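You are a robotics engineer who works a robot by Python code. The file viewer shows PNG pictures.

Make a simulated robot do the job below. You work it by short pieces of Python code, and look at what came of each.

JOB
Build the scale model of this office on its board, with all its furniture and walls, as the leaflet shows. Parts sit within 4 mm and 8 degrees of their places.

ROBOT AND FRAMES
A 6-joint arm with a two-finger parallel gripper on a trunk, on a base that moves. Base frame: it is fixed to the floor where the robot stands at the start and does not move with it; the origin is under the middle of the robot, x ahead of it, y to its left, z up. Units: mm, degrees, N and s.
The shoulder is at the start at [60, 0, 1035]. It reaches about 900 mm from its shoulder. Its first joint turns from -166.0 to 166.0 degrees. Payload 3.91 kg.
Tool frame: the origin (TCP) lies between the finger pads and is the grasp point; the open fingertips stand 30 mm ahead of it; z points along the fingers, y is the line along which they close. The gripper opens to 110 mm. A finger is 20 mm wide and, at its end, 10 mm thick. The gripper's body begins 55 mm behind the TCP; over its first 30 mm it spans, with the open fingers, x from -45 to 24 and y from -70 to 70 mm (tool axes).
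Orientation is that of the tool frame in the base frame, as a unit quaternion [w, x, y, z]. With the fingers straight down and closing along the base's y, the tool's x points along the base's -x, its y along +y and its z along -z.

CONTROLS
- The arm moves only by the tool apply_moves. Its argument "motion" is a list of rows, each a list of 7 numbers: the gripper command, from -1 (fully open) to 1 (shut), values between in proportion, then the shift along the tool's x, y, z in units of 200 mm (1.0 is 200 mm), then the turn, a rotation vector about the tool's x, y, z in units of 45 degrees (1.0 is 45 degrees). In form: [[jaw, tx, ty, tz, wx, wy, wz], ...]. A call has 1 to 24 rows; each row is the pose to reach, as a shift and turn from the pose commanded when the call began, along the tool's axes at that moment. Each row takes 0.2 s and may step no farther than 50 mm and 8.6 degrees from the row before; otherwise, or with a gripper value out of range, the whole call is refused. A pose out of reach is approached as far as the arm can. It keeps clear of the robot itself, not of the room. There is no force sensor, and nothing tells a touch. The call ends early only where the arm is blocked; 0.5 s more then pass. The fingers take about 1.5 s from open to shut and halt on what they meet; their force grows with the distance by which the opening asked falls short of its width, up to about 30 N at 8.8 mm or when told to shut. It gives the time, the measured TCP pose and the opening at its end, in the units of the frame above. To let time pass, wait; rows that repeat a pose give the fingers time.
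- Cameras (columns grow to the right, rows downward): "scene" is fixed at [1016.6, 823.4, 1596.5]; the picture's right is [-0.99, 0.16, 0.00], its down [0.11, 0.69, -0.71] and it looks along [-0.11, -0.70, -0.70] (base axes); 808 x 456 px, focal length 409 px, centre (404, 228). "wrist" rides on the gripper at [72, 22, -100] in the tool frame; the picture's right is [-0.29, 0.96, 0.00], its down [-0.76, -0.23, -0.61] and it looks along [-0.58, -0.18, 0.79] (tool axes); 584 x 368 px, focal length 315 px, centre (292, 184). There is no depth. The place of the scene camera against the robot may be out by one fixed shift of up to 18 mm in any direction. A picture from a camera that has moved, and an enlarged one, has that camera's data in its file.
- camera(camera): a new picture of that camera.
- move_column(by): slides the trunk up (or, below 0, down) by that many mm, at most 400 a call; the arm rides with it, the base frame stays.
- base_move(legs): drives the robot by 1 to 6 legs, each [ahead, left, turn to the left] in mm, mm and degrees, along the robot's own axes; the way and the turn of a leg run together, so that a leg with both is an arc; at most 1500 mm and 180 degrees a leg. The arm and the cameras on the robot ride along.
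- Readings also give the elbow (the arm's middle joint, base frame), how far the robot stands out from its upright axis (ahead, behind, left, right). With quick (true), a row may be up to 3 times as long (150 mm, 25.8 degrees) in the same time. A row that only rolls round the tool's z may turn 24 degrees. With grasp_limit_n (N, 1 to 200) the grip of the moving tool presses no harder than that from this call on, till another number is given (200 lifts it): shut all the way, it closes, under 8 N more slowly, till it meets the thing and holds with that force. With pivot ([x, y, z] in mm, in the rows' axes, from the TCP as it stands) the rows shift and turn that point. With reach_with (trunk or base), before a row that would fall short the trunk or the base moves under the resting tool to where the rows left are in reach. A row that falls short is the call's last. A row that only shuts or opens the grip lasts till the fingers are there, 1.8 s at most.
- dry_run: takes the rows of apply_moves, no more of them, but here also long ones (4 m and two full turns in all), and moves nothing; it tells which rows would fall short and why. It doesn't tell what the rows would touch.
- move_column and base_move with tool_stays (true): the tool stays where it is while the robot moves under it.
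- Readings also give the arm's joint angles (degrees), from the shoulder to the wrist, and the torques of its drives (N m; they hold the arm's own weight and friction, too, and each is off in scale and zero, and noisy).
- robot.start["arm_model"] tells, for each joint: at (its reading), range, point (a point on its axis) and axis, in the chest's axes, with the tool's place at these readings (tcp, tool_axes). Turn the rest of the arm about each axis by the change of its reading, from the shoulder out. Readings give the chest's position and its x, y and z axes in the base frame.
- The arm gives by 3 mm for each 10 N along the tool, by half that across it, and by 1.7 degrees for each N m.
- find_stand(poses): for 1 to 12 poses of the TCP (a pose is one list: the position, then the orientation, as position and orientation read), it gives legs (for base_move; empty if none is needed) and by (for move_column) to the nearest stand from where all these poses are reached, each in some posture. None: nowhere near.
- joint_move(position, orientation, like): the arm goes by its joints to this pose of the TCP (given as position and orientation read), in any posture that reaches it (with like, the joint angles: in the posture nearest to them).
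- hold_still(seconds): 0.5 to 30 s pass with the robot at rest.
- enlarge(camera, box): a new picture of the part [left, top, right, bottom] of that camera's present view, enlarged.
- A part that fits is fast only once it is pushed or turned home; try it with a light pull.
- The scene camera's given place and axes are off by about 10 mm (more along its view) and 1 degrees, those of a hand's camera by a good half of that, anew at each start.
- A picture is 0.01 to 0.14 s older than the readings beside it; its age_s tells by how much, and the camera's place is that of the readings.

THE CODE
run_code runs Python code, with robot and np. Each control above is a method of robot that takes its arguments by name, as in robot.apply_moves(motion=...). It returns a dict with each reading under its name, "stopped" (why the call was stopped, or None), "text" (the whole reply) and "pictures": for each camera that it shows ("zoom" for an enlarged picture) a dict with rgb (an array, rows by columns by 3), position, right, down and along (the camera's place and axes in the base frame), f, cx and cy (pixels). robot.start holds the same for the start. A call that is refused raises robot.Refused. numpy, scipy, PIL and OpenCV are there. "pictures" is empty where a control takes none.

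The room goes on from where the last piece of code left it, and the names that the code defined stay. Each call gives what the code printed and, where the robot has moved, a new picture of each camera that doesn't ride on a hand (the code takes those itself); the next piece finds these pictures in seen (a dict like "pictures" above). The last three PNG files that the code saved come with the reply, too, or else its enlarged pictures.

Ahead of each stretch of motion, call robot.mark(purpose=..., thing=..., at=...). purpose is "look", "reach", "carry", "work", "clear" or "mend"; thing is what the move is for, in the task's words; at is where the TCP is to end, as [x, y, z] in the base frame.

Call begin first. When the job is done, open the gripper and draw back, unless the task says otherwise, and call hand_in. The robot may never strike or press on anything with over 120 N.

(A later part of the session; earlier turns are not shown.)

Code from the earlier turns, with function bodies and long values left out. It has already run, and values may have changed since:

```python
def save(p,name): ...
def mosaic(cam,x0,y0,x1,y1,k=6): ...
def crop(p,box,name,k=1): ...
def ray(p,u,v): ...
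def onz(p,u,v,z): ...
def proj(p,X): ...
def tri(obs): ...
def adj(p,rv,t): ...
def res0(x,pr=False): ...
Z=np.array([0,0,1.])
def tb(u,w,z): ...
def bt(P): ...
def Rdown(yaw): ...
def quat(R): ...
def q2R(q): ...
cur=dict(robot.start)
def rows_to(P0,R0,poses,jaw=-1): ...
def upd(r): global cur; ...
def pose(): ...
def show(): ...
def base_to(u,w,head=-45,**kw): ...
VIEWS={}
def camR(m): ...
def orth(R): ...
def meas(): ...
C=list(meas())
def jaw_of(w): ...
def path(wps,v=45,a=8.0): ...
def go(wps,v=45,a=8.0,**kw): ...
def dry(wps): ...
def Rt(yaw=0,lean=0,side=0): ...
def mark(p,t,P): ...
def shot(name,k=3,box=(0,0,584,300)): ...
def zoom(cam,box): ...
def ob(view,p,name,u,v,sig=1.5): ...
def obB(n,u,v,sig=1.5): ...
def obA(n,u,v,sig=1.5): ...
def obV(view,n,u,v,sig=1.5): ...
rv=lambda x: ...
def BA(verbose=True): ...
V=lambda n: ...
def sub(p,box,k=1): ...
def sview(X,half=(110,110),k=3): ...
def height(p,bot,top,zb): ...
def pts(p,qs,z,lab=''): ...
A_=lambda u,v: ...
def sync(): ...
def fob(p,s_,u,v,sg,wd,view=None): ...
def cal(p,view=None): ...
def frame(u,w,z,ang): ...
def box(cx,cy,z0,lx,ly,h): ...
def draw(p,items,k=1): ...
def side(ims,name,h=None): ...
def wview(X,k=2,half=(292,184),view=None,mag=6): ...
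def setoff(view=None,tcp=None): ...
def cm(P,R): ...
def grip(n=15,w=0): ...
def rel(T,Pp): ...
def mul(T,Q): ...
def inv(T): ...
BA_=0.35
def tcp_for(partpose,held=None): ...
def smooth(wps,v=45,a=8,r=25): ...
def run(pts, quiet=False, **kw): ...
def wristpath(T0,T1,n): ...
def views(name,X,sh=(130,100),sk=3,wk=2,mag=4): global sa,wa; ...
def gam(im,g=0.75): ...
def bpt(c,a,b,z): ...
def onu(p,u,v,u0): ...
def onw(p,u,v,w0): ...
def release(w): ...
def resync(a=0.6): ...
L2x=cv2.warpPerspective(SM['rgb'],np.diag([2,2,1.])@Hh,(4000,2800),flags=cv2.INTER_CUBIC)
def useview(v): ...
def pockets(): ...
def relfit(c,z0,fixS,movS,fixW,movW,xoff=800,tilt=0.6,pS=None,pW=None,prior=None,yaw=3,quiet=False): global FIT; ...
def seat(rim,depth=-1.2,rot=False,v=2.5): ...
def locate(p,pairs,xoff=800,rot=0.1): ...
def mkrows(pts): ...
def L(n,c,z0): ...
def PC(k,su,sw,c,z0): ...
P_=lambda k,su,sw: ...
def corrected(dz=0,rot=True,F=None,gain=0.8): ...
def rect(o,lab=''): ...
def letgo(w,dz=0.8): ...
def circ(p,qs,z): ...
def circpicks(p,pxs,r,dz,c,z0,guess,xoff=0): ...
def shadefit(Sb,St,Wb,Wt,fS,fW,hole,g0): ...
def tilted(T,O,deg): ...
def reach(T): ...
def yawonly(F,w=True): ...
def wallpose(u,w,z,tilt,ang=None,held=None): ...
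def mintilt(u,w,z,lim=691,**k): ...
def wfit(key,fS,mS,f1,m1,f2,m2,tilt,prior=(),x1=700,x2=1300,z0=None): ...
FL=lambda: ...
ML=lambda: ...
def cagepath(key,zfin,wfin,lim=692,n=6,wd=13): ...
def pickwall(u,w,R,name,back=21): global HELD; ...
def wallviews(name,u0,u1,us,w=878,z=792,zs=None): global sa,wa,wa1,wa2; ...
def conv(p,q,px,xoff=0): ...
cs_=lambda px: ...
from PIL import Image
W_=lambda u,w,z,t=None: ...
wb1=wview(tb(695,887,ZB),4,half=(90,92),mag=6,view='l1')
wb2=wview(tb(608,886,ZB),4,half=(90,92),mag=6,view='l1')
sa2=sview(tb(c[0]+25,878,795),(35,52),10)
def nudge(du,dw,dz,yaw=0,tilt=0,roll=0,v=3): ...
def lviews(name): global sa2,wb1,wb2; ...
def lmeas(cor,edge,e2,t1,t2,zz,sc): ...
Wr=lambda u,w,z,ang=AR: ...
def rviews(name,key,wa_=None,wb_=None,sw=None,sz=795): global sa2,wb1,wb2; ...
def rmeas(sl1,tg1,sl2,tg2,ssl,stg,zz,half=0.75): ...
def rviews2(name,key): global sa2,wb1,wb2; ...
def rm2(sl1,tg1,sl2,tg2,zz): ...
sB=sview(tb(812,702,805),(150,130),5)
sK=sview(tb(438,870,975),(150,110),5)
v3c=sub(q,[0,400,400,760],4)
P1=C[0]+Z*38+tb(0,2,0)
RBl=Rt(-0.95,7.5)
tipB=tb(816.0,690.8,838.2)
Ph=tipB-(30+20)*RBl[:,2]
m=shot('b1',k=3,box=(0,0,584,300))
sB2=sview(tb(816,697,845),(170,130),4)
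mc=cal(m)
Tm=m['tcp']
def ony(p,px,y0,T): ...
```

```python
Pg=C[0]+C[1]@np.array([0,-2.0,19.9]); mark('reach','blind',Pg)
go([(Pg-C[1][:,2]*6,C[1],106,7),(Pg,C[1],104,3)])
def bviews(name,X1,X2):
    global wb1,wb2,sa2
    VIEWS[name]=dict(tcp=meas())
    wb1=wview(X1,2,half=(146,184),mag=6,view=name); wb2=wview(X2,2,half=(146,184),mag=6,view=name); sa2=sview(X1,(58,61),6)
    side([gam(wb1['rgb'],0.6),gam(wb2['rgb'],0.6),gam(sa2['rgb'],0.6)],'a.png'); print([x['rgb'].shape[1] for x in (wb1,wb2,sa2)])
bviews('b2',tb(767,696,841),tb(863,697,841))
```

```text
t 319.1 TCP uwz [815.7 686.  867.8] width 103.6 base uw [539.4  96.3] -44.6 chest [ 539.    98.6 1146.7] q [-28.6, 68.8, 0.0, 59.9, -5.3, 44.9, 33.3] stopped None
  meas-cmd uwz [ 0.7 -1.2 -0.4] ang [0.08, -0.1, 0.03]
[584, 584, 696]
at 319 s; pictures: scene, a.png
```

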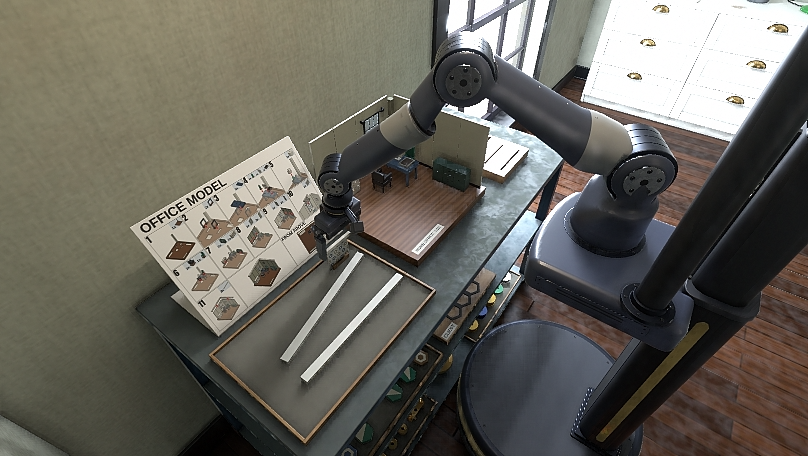

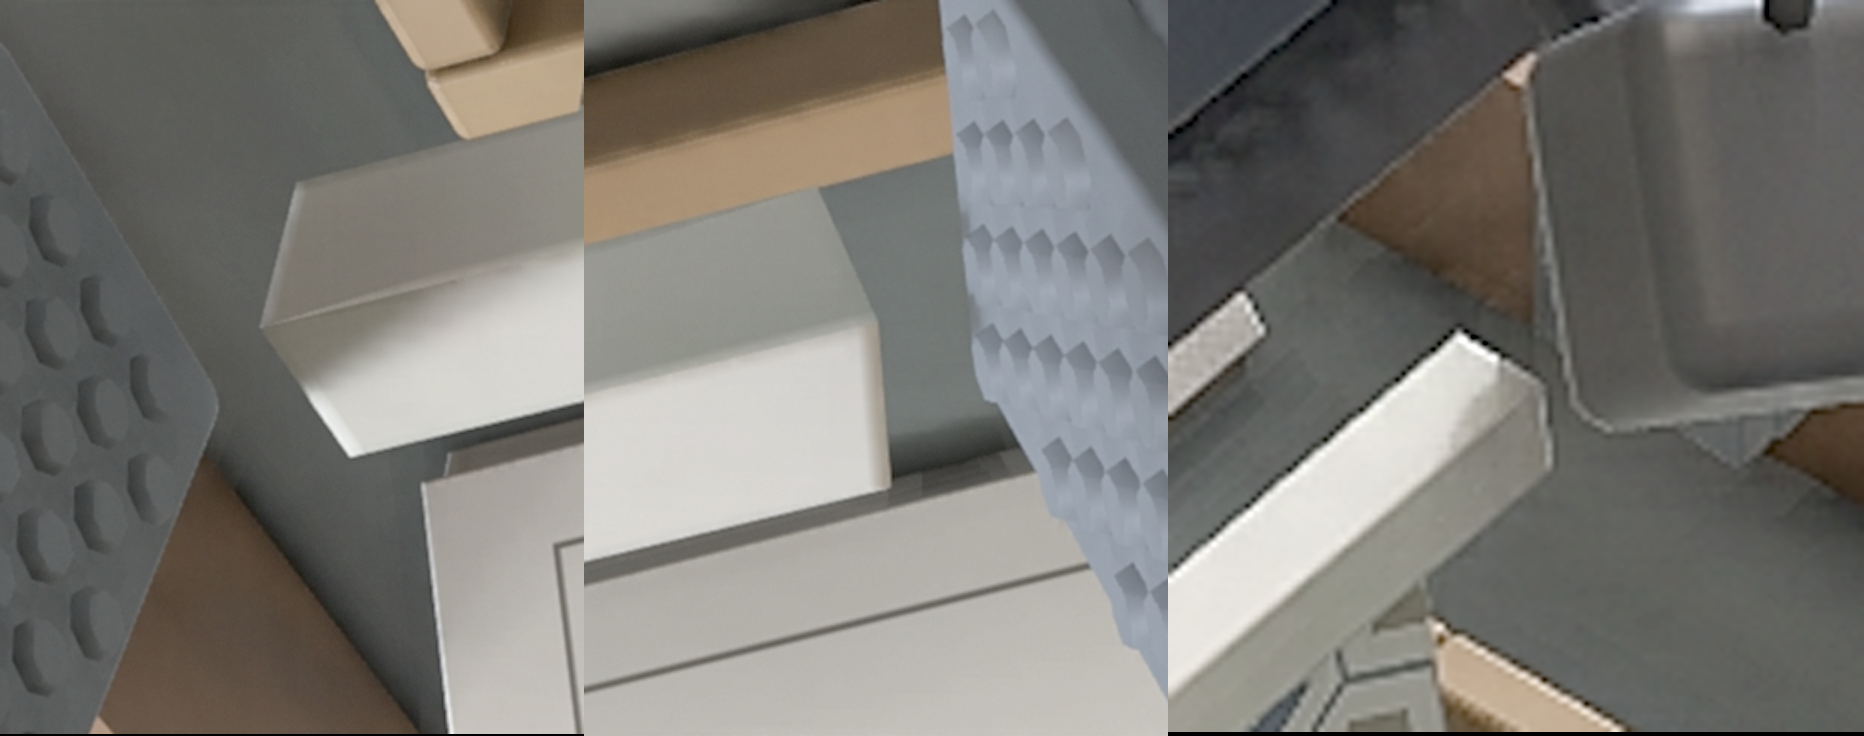

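```python
Tm=VIEWS['b2']['tcp']
for nm,a_,p_,b_ in (('-u top back',(1053,55),wb1,(352,458)),('-u top front',(1122,96),wb1,(262,326)),('-u bottom front',(1131,166),wb1,(298,183)),('+u top back',(273,711),wb2,(306,488)),('+u top front',(343,752),wb2,(293,319)),('+u bottom front',(355,820),wb2,(235,188))):
    X,r_=tri([(sB,*a_),(p_,*b_)]); print(nm,bt(X).round(1),r_,'tool',(Tm[1].T@(X-Tm[0])).round(1))
def onzt(p,px,z0,T):
    o,d=ray(p,*px); n=T[1][:,2]; X=o+d*((T[0]+n*z0-o)@n)/(d@n); return (T[1].T@(X-T[0])).round(1)
print('finger corners',onzt(wb1,(219,405),30,Tm),onzt(wb2,(396,385),30,Tm))
for z0 in (25,26,27,28): print(z0,onzt(wb1,(262,326),z0,Tm),onzt(wb2,(293,319),z0,Tm),onzt(wb1,(352,458),z0+1.1,Tm),onzt(wb2,(306,488),z0+1.1,Tm))
```

```text
-u top back [764.4 704.7 837.7] [0.17, 0.17] tool [-15.8 -50.   32.3]
-u top front [763.5 697.8 835.9] [0.23, 0.23] tool [ -8.7 -51.   33.2]
-u bottom front [766.4 694.5 831.4] [0.45, 0.45] tool [ -4.8 -48.2  37.3]
+u top back [862.8 702.3 842.2] [0.25, 0.25] tool [-12.5  48.4  27.2]
+u top front [863.  694.1 842.3] [0.4, 0.4] tool [-4.4 48.4 26. ]
+u bottom front [863.  694.2 833.9] [0.56, 0.56] tool [-3.4 48.5 34.4]
finger corners [ -9.8 -52.7  30. ] [-10.4  52.7  30. ]
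25 [ -3.4 -46.1  25. ] [-3.3 48.2 25. ] [-11.5 -46.3  26.1] [-11.4  48.2  26.1]
26 [ -4.  -46.7  26. ] [-3.9 48.4 26. ] [-12.2 -46.8  27.1] [-12.1  48.4  27.1]
27 [ -4.6 -47.2  27. ] [-4.5 48.6 27. ] [-12.9 -47.4  28.1] [-12.8  48.6  28.1]
28 [ -5.2 -47.8  28. ] [-5.2 48.8 28. ] [-13.5 -48.   29.1] [-13.5  48.8  29.1]
at 319 s; pictures: none, as the robot has not moved
```

```python
grip(14)
mark('carry','blind',tb(445,861,1018))
go([(C[0]+Z*8,C[1],None,4),(C[0]+Z*24,C[1],None,8)])
bviews('b3',tb(767,696,865),tb(863,697,865))
sB2=sview(tb(816,697,825),(170,150),3); save(sB2,'b.png')
```

```text
width 93.9 None
t 321.4 TCP uwz [815.2 687.2 892.7] width 93.9 base uw [539.4  96.3] -44.6 chest [ 539.    98.6 1146.7] q [-28.6, 66.0, 0.0, 60.8, -5.2, 46.6, 33.1] stopped None
  meas-cmd uwz [0.5 0.1 0.6] ang [-0.22, -0.06, 0.0]
[584, 584, 696]
at 321 s; pictures: scene, a.png, b.png
```

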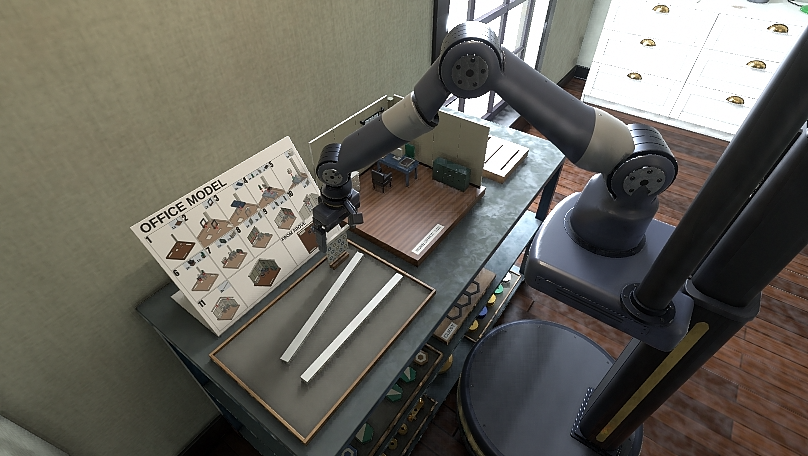

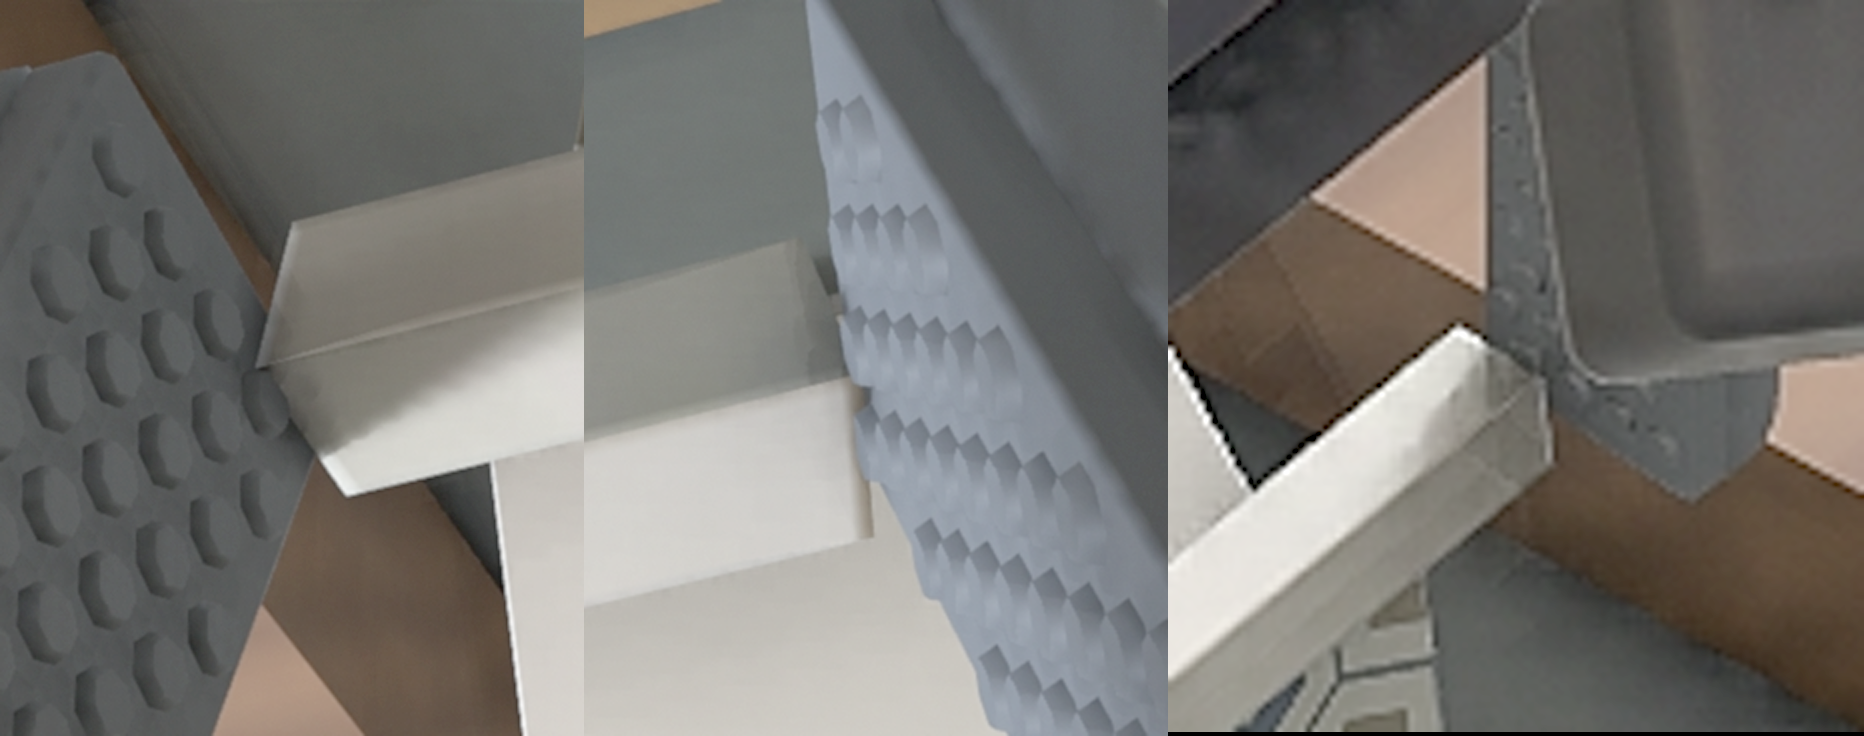

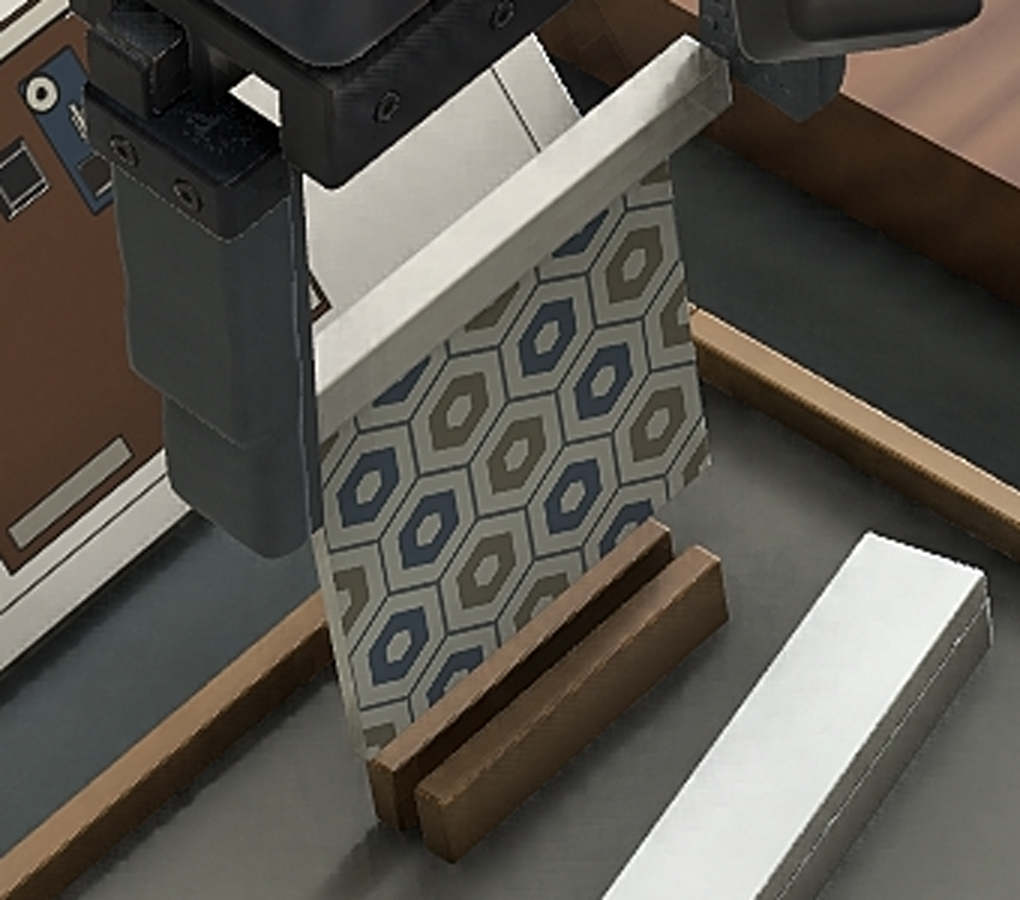

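```python
Tm=VIEWS['b3']['tcp']
for z0 in (25.5,26,26.5): print(z0,onzt(wb1,(257,367),z0,Tm),onzt(wb1,(349,496),z0+1.1,Tm),onzt(wb2,(873-584,537),z0+1.1,Tm))
# part frame: rod's bottom centre
Rrel=Rt(0,7.5).T@frame(0,0,0,0)[1]
top_=np.array([-8.05,0.0,26.55]); HELD=(top_-Rrel[:,2]*8.4,Rrel)
print(bt(mul(Tm,HELD)[0]))
Wb=lambda u,w,z: tcp_for(frame(u,w,z,BA_))
wps=[Wb(790,700,905),Wb(520,810,1002),Wb(449,856,994)+(None,25),Wb(445,865,984.5)+(None,6)]
print([round(reach(w_[:2])) for w_ in wps])
go(smooth(wps[:3],r=30)+wps[3:],v=35)
def kviews(name):
    global wb1,wb2,sa2
    VIEWS[name]=dict(tcp=meas())
    wb1=wview(tb(402,868,982),2,half=(150,184),mag=6,view=name); wb2=wview(tb(488,868,982),2,half=(150,184),mag=6,view=name); sa2=sview(tb(445,868,975),(110,100),4)
    side([gam(wb1['rgb'],0.6),gam(wb2['rgb'],0.6)],'a.png'); save(dict(rgb=gam(sa2['rgb'],0.7)),'b.png'); print([x['rgb'].shape[1] for x in (wb1,wb2,sa2)],'pred',bt(mul(VIEWS[name]['tcp'],HELD)[0]))
kviews('b4')
```

```text
25.5 [ -3.5 -47.   25.5] [-11.5 -47.   26.6] [-11.5  47.5  26.6]
26 [ -3.8 -47.3  26. ] [-11.9 -47.3  27.1] [-11.9  47.6  27.1]
26.5 [ -4.1 -47.5  26.5] [-12.2 -47.6  27.6] [-12.2  47.7  27.6]
[814.3 698.6 859. ]
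[562, 620, 671, 679]
t 326.0 TCP uwz [ 444.9  854.2 1016.6] width 93.9 base uw [539.4  96.3] -44.6 chest [ 539.    98.6 1145.3] q [8.2, 73.5, 0.0, 21.0, 1.0, 77.9, -7.7] stopped None
  meas-cmd uwz [ 0.1  0.8 -1.2] ang [-0.07, -0.03, -0.1]
[600, 600, 880] pred [445.  865.8 983.3]
at 326 s; pictures: scene, a.png, b.png
```

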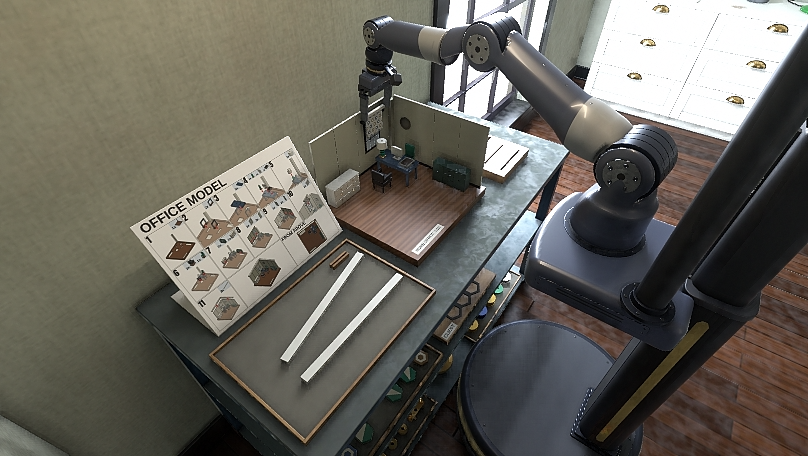

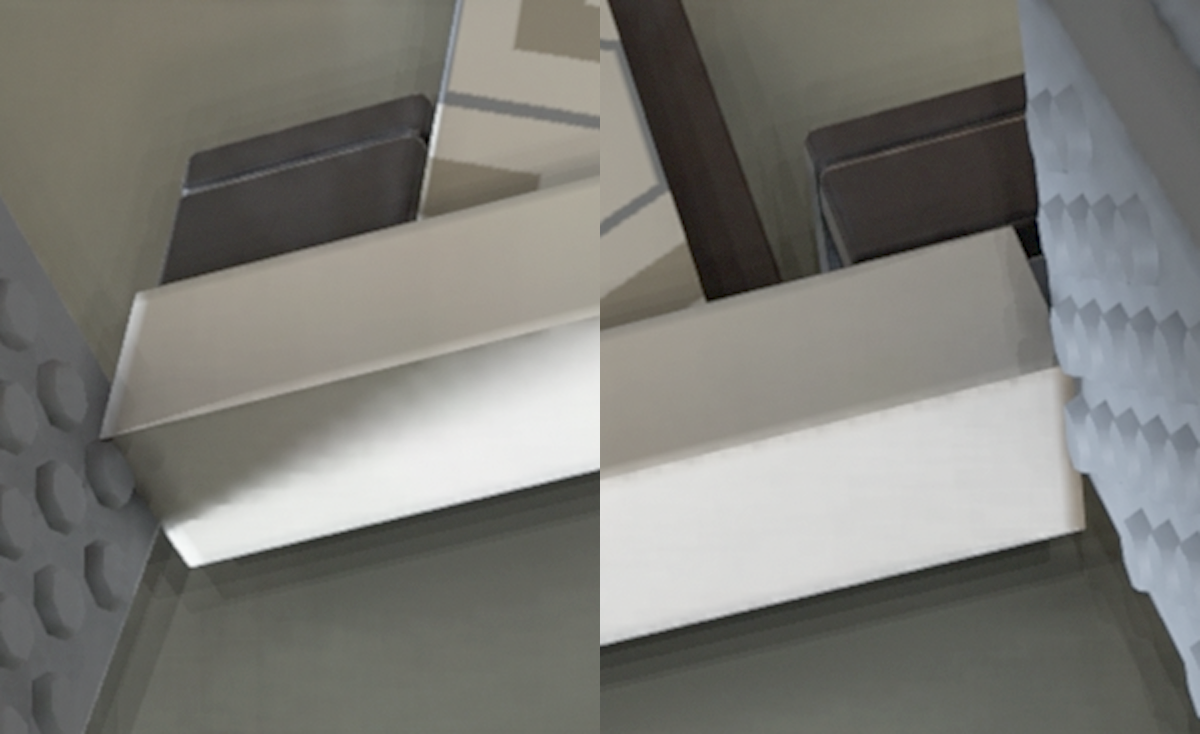

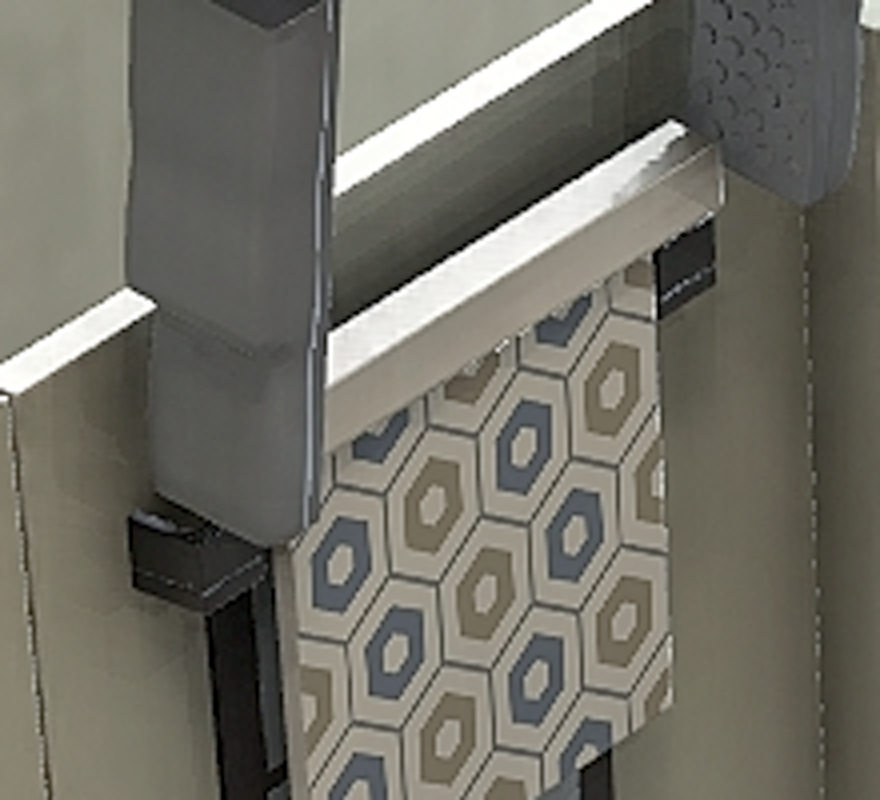

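```python
Tm=VIEWS['b4']['tcp']
print('rod in tool',onzt(wb1,(100,439),26,Tm),onzt(wb1,(192,568),27.1,Tm),onzt(wb2,(485,530),27.1,Tm))
for nm,a_,p_,b_ in (('R bottom outer',(1067,440),wb1,(190,157)),('R bottom inner',(997,486),wb1,(428,94)),('L bottom inner',(503,812),wb2,(208,135))):
    X,r_=tri([(sK,*a_),(p_,*b_)]); print(nm,bt(X).round(1),r_,[bt(onz(p_,*b_,z_)).round(1) for z_ in (970.0,)])
for nm,a_,p_,b_ in (('rod -u top back',(672,119),wb1,(192,568)),('rod -u top front',(721,146),wb1,(100,439)),('rod -u bottom front',(724,207),wb1,(136,295))):
    X,r_=tri([(sa2,*a_),(p_,*b_)]); print(nm,bt(X).round(1),r_,bt(onz(p_,*b_,991.7 if 'top' in nm else 983.3)).round(1))
print('rod +u',bt(onz(wb2,485,530,991.7)),bt(onz(wb2,414,226,983.3)))
print('sheet',[bt(onw(wb1,x,y,864.3)).round(1) for x,y in ((422,218),(463,0))],[bt(onw(wb2,x,y,864.3)).round(1) for x,y in ((107,300),(7,0))])
print('scene rod',[bt(onu(sa2,x,y,397.5)).round(1) for x,y in ((672,119),(721,146),(724,207))],'sheet corner',bt(onu(sa2,676,708,407)))
print('scene bracket',bt(onz(sa2,716,283,970.3)))
```

```text
rod in tool [ -3.9 -47.3  26. ] [-11.9 -47.4  27.1] [-12.   47.6  27.1]
R bottom outer [398.  861.7 972.9] [0.33, 0.33] [array([396.5, 864. , 970. ])]
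R bottom inner [409.6 861.7 972.8] [0.35, 0.35] [array([408.4, 864.1, 970. ])]
L bottom inner [486.9 863.  971.3] [0.35, 0.35] [array([487.2, 864.4, 970. ])]
rod -u top back [399.4 866.6 994.4] [0.3, 0.3] [397.7 869.3 991.7]
rod -u top front [397.9 860.3 992. ] [0.55, 0.55] [397.7 861.2 991.7]
rod -u bottom front [398.3 859.8 983.9] [0.48, 0.48] [398.  860.9 983.3]
rod +u [492.6 870.1 991.7] [492.6 861.6 983.3]
sheet [array([409.1, 864.3, 978.6]), array([409.2, 864.3, 963.1])] [array([481.2, 864.3, 979.3]), array([481.2, 864.3, 956.2])]
scene rod [array([397.5, 867.8, 993.1]), array([397.5, 860. , 991.7]), array([397.5, 859.9, 983.4])] sheet corner [407.  863.8 915. ]
scene bracket [394.5 864.1 970.3]
at 326 s; pictures: none, as the robot has not moved
```

```python
go([nudge(2.0,1.5,0.4,yaw=-0.1),nudge(2.6,5.4,0.3,yaw=-0.15,v=2.5)]); kviews('b5')
```

```text
t 326.9 TCP uwz [ 447.4  858.4 1017.4] width 93.9 base uw [539.4  96.3] -44.6 chest [ 539.    98.7 1145.3] q [7.9, 75.3, 0.0, 17.3, 1.0, 79.9, -7.9] stopped None
  meas-cmd uwz [-0.   0.  -1.1] ang [0.02, -0.03, 0.28]
[600, 600, 880] pred [447.6 870.4 983.7]
at 327 s; pictures: scene, a.png, b.png
```

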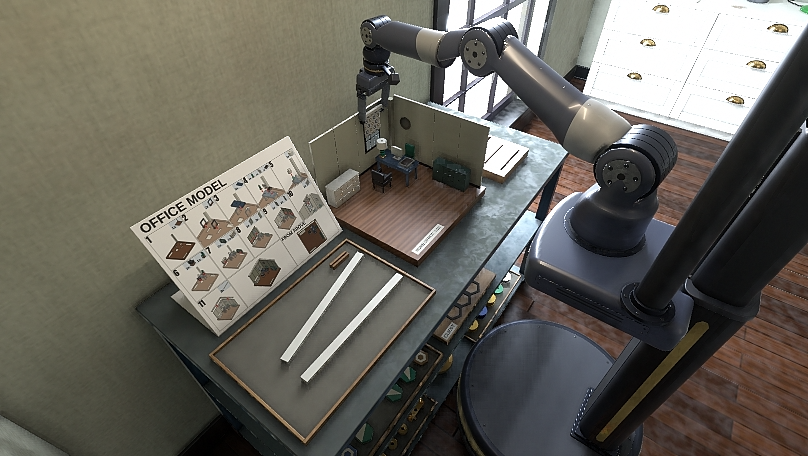

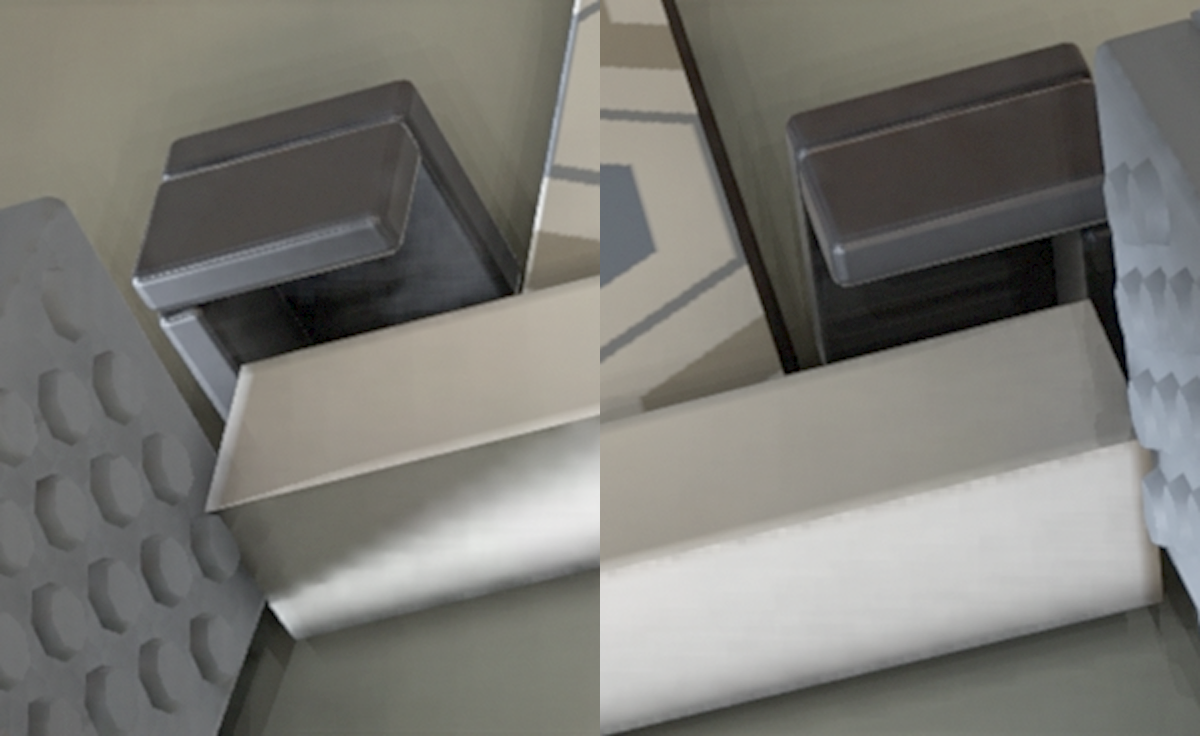

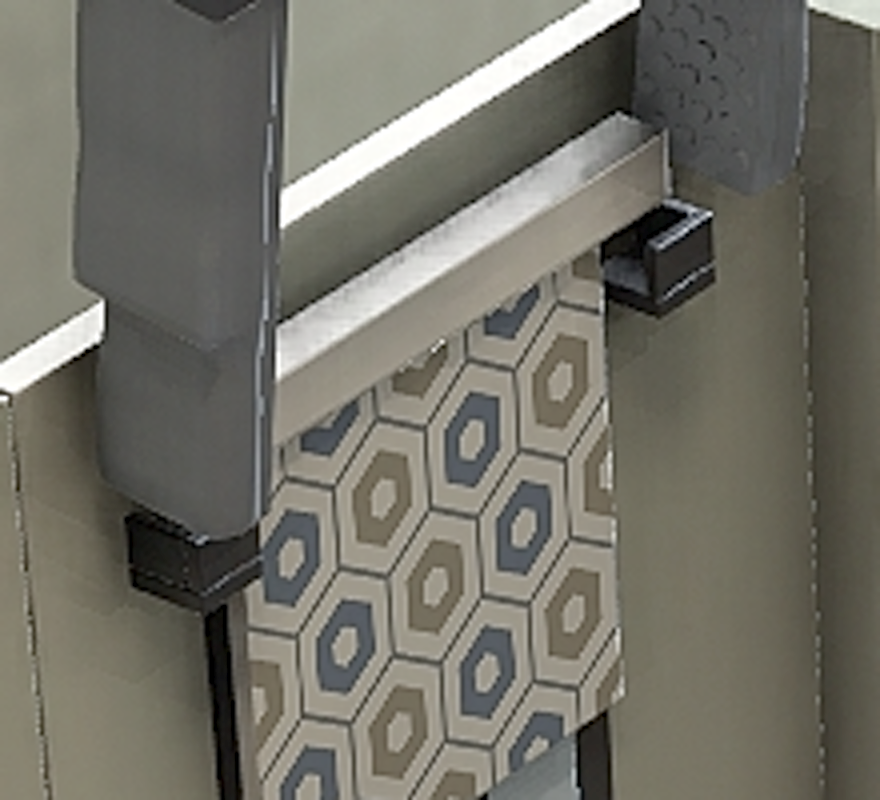

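```python
for zz in (979.5,981):
    pts(wb1,[(165,312),(398,252),(196,310),(243,385)],zz,'R lip inner edge x2, end wall inner x2'); pts(wb2,[(238,287),(504,222),(485,232)],zz,'L lip inner edge x2, end wall inner')
pts(wb1,[(243,367)],983.7,'rod'); pts(wb2,[(489,298)],983.7,'rod')
print('scene',[bt(onu(sa2,x,y,398.0)).round(1) for x,y in ((617,113),(667,134),(671,198))],[bt(onz(sa2,x,y,979.5)).round(1) for x,y in ((714,211),(652,247),(668,200))])
```

```text
R lip inner edge x2, end wall inner x2 [[396.5, 865.1, 979.5], [407.6, 865.1, 979.5], [397.8, 865.4, 979.5], [397.7, 870.0, 979.5]]
L lip inner edge x2, end wall inner [[486.4, 865.3, 979.5], [496.7, 865.4, 979.5], [496.0, 865.7, 979.5]]
R lip inner edge x2, end wall inner x2 [[397.4, 864.0, 981.0], [408.4, 864.0, 981.0], [398.7, 864.3, 981.0], [398.6, 868.9, 981.0]]
L lip inner edge x2, end wall inner [[486.2, 864.2, 981.0], [496.5, 864.3, 981.0], [495.7, 864.6, 981.0]]
rod [[400.6, 865.9, 983.7]]
rod [[495.1, 865.7, 983.7]]
scene [array([398. , 876.3, 991.6]), array([398. , 868.3, 991.1]), array([398. , 868.1, 982.4])] [array([393.3, 865. , 979.5]), array([405.3, 865.6, 979.5]), array([394.3, 871.6, 979.5])]
at 327 s; pictures: none, as the robot has not moved
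```

```python
t0=np.array(cur['joint torques'])
go([nudge(-0.7,0.2,-2.5),nudge(-0.7,0.2,-6.6,v=2.2)]); kviews('b6'); print(np.round(np.array(cur['joint torques'])-t0,2))
```

```text
t 327.7 TCP uwz [ 447.2  859.  1011.3] width 93.9 base uw [539.4  96.3] -44.6 chest [ 539.    98.7 1145.3] q [8.0, 75.8, 0.0, 17.3, 1.0, 79.4, -7.9] stopped None
  meas-cmd uwz [ 0.7  0.1 -0.3] ang [0.0, 0.0, 0.27]
[600, 600, 880] pred [447.6 870.7 977.9]
[ 0.1 -0.   0.  -0.2  0.  -0.   0. ]
at 328 s; pictures: scene, a.png, b.png
```

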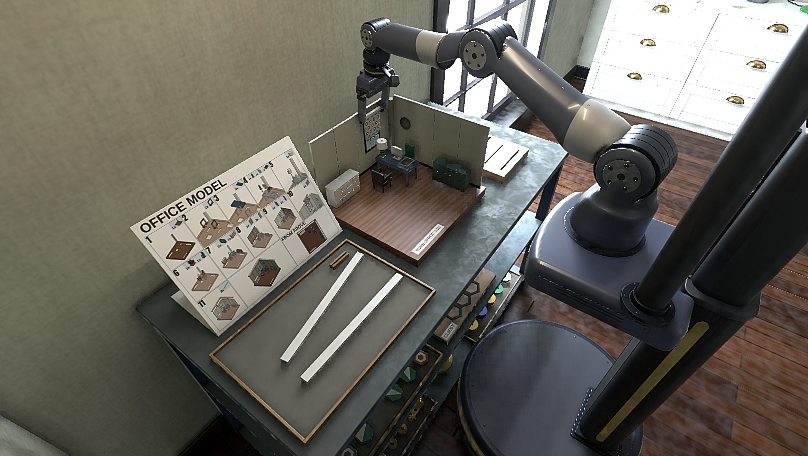

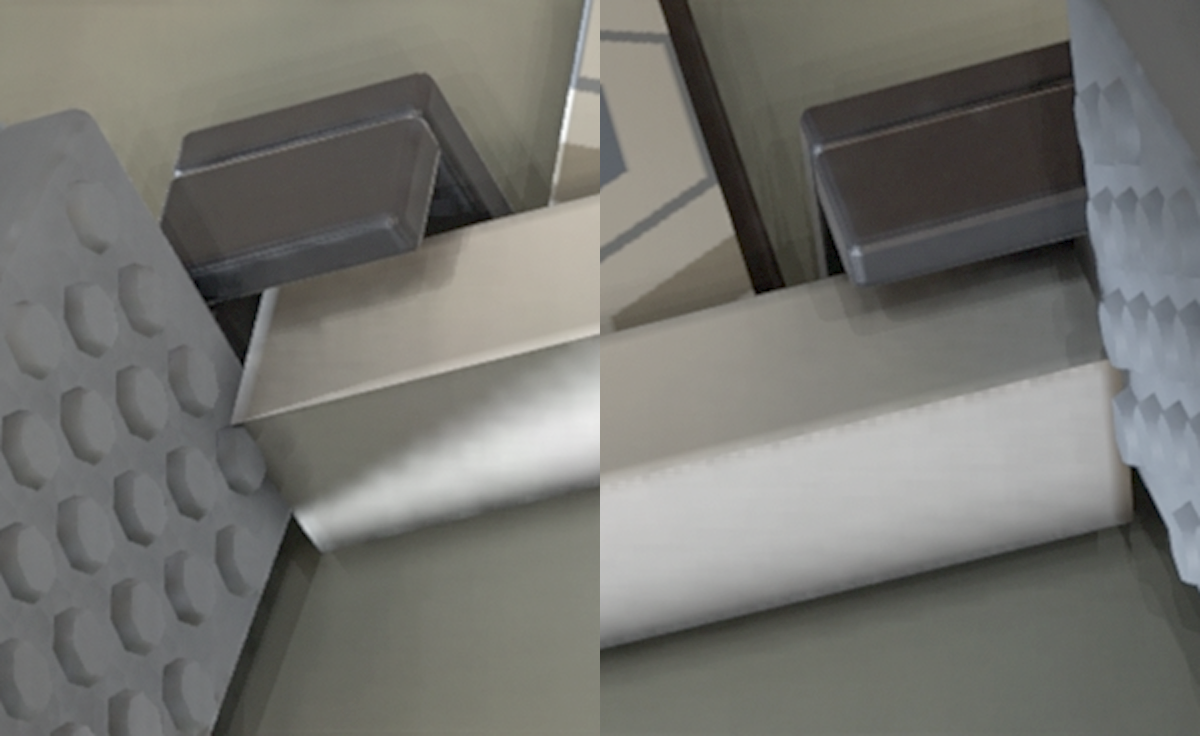

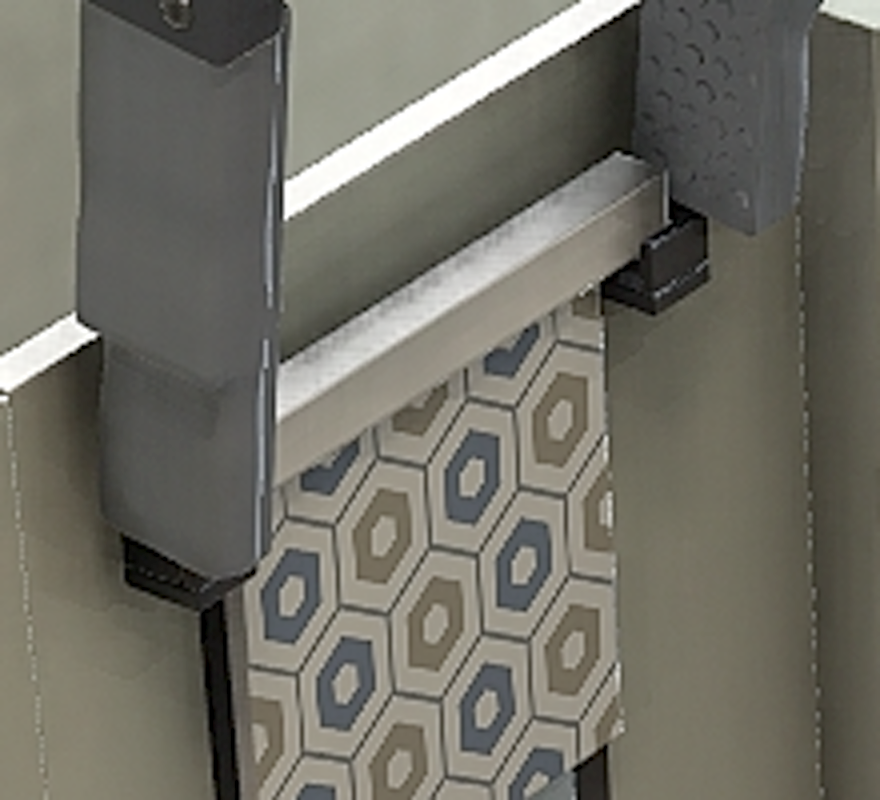

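```python
go([nudge(-0.3,-0.4,-1.5,v=2)],quiet=True)
mark('clear','blind',C[0]+Z*45+tb(0,-12,0))
release(102); kviews('b7')
```

```text
width 102.4
[600, 600, 880] pred [446.7 871.  976.1]
at 329 s; pictures: scene, a.png, b.png
```

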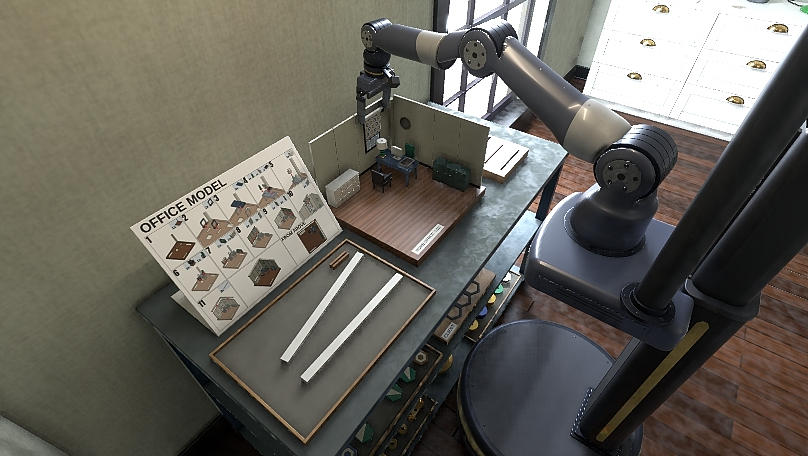

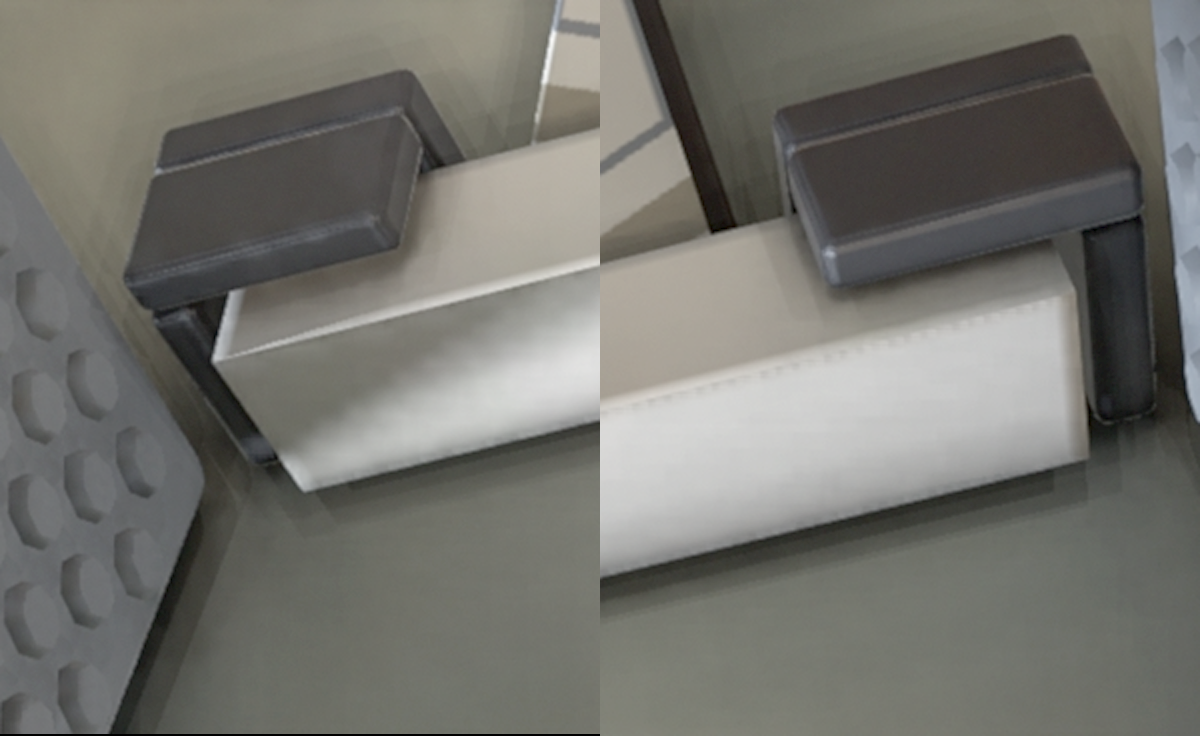

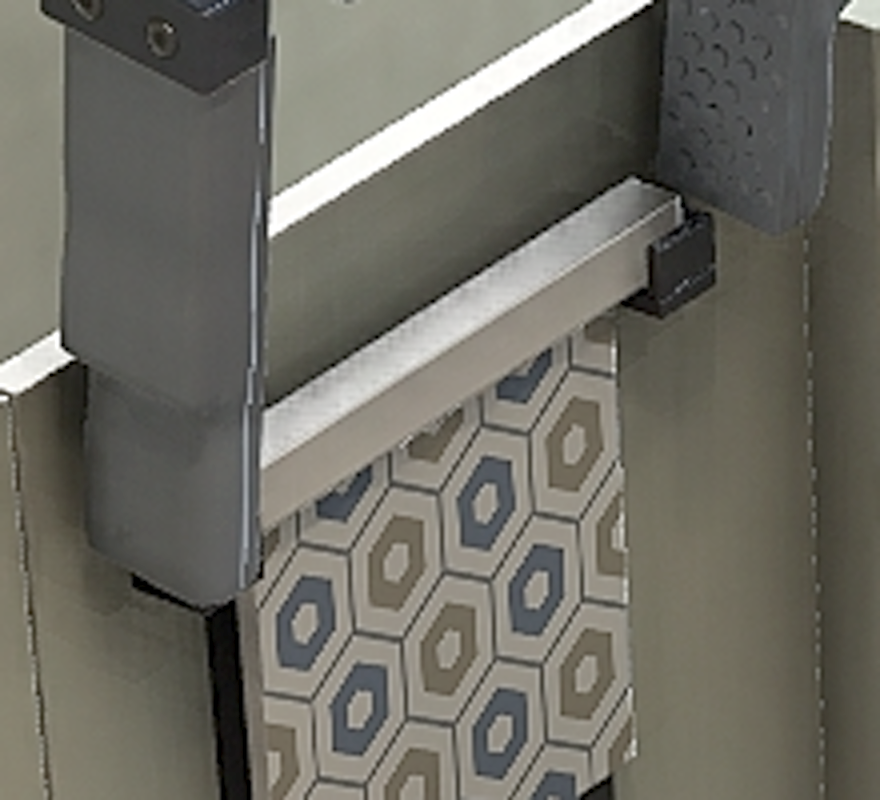

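```python
e1=sview(tb(1103,533,778),(60,55),8); e2=sview(tb(1099,597,778),(60,55),8); side([gam(e1['rgb'],0.6),gam(e2['rgb'],0.6)],'a.png')
e3=sview(tb(769,534,780),(60,55),8); e4=sview(tb(771,664,780),(60,55),8); side([gam(e3['rgb'],0.8),gam(e4['rgb'],0.8)],'b.png')
Image.fromarray(np.hstack([L2x[1900:2740,60:880],L2x[1900:2740,2780:3560]])).resize((1920,1008),Image.LANCZOS).save('c.png')
```

```text
at 329 s; pictures: a.png, b.png, c.png
```

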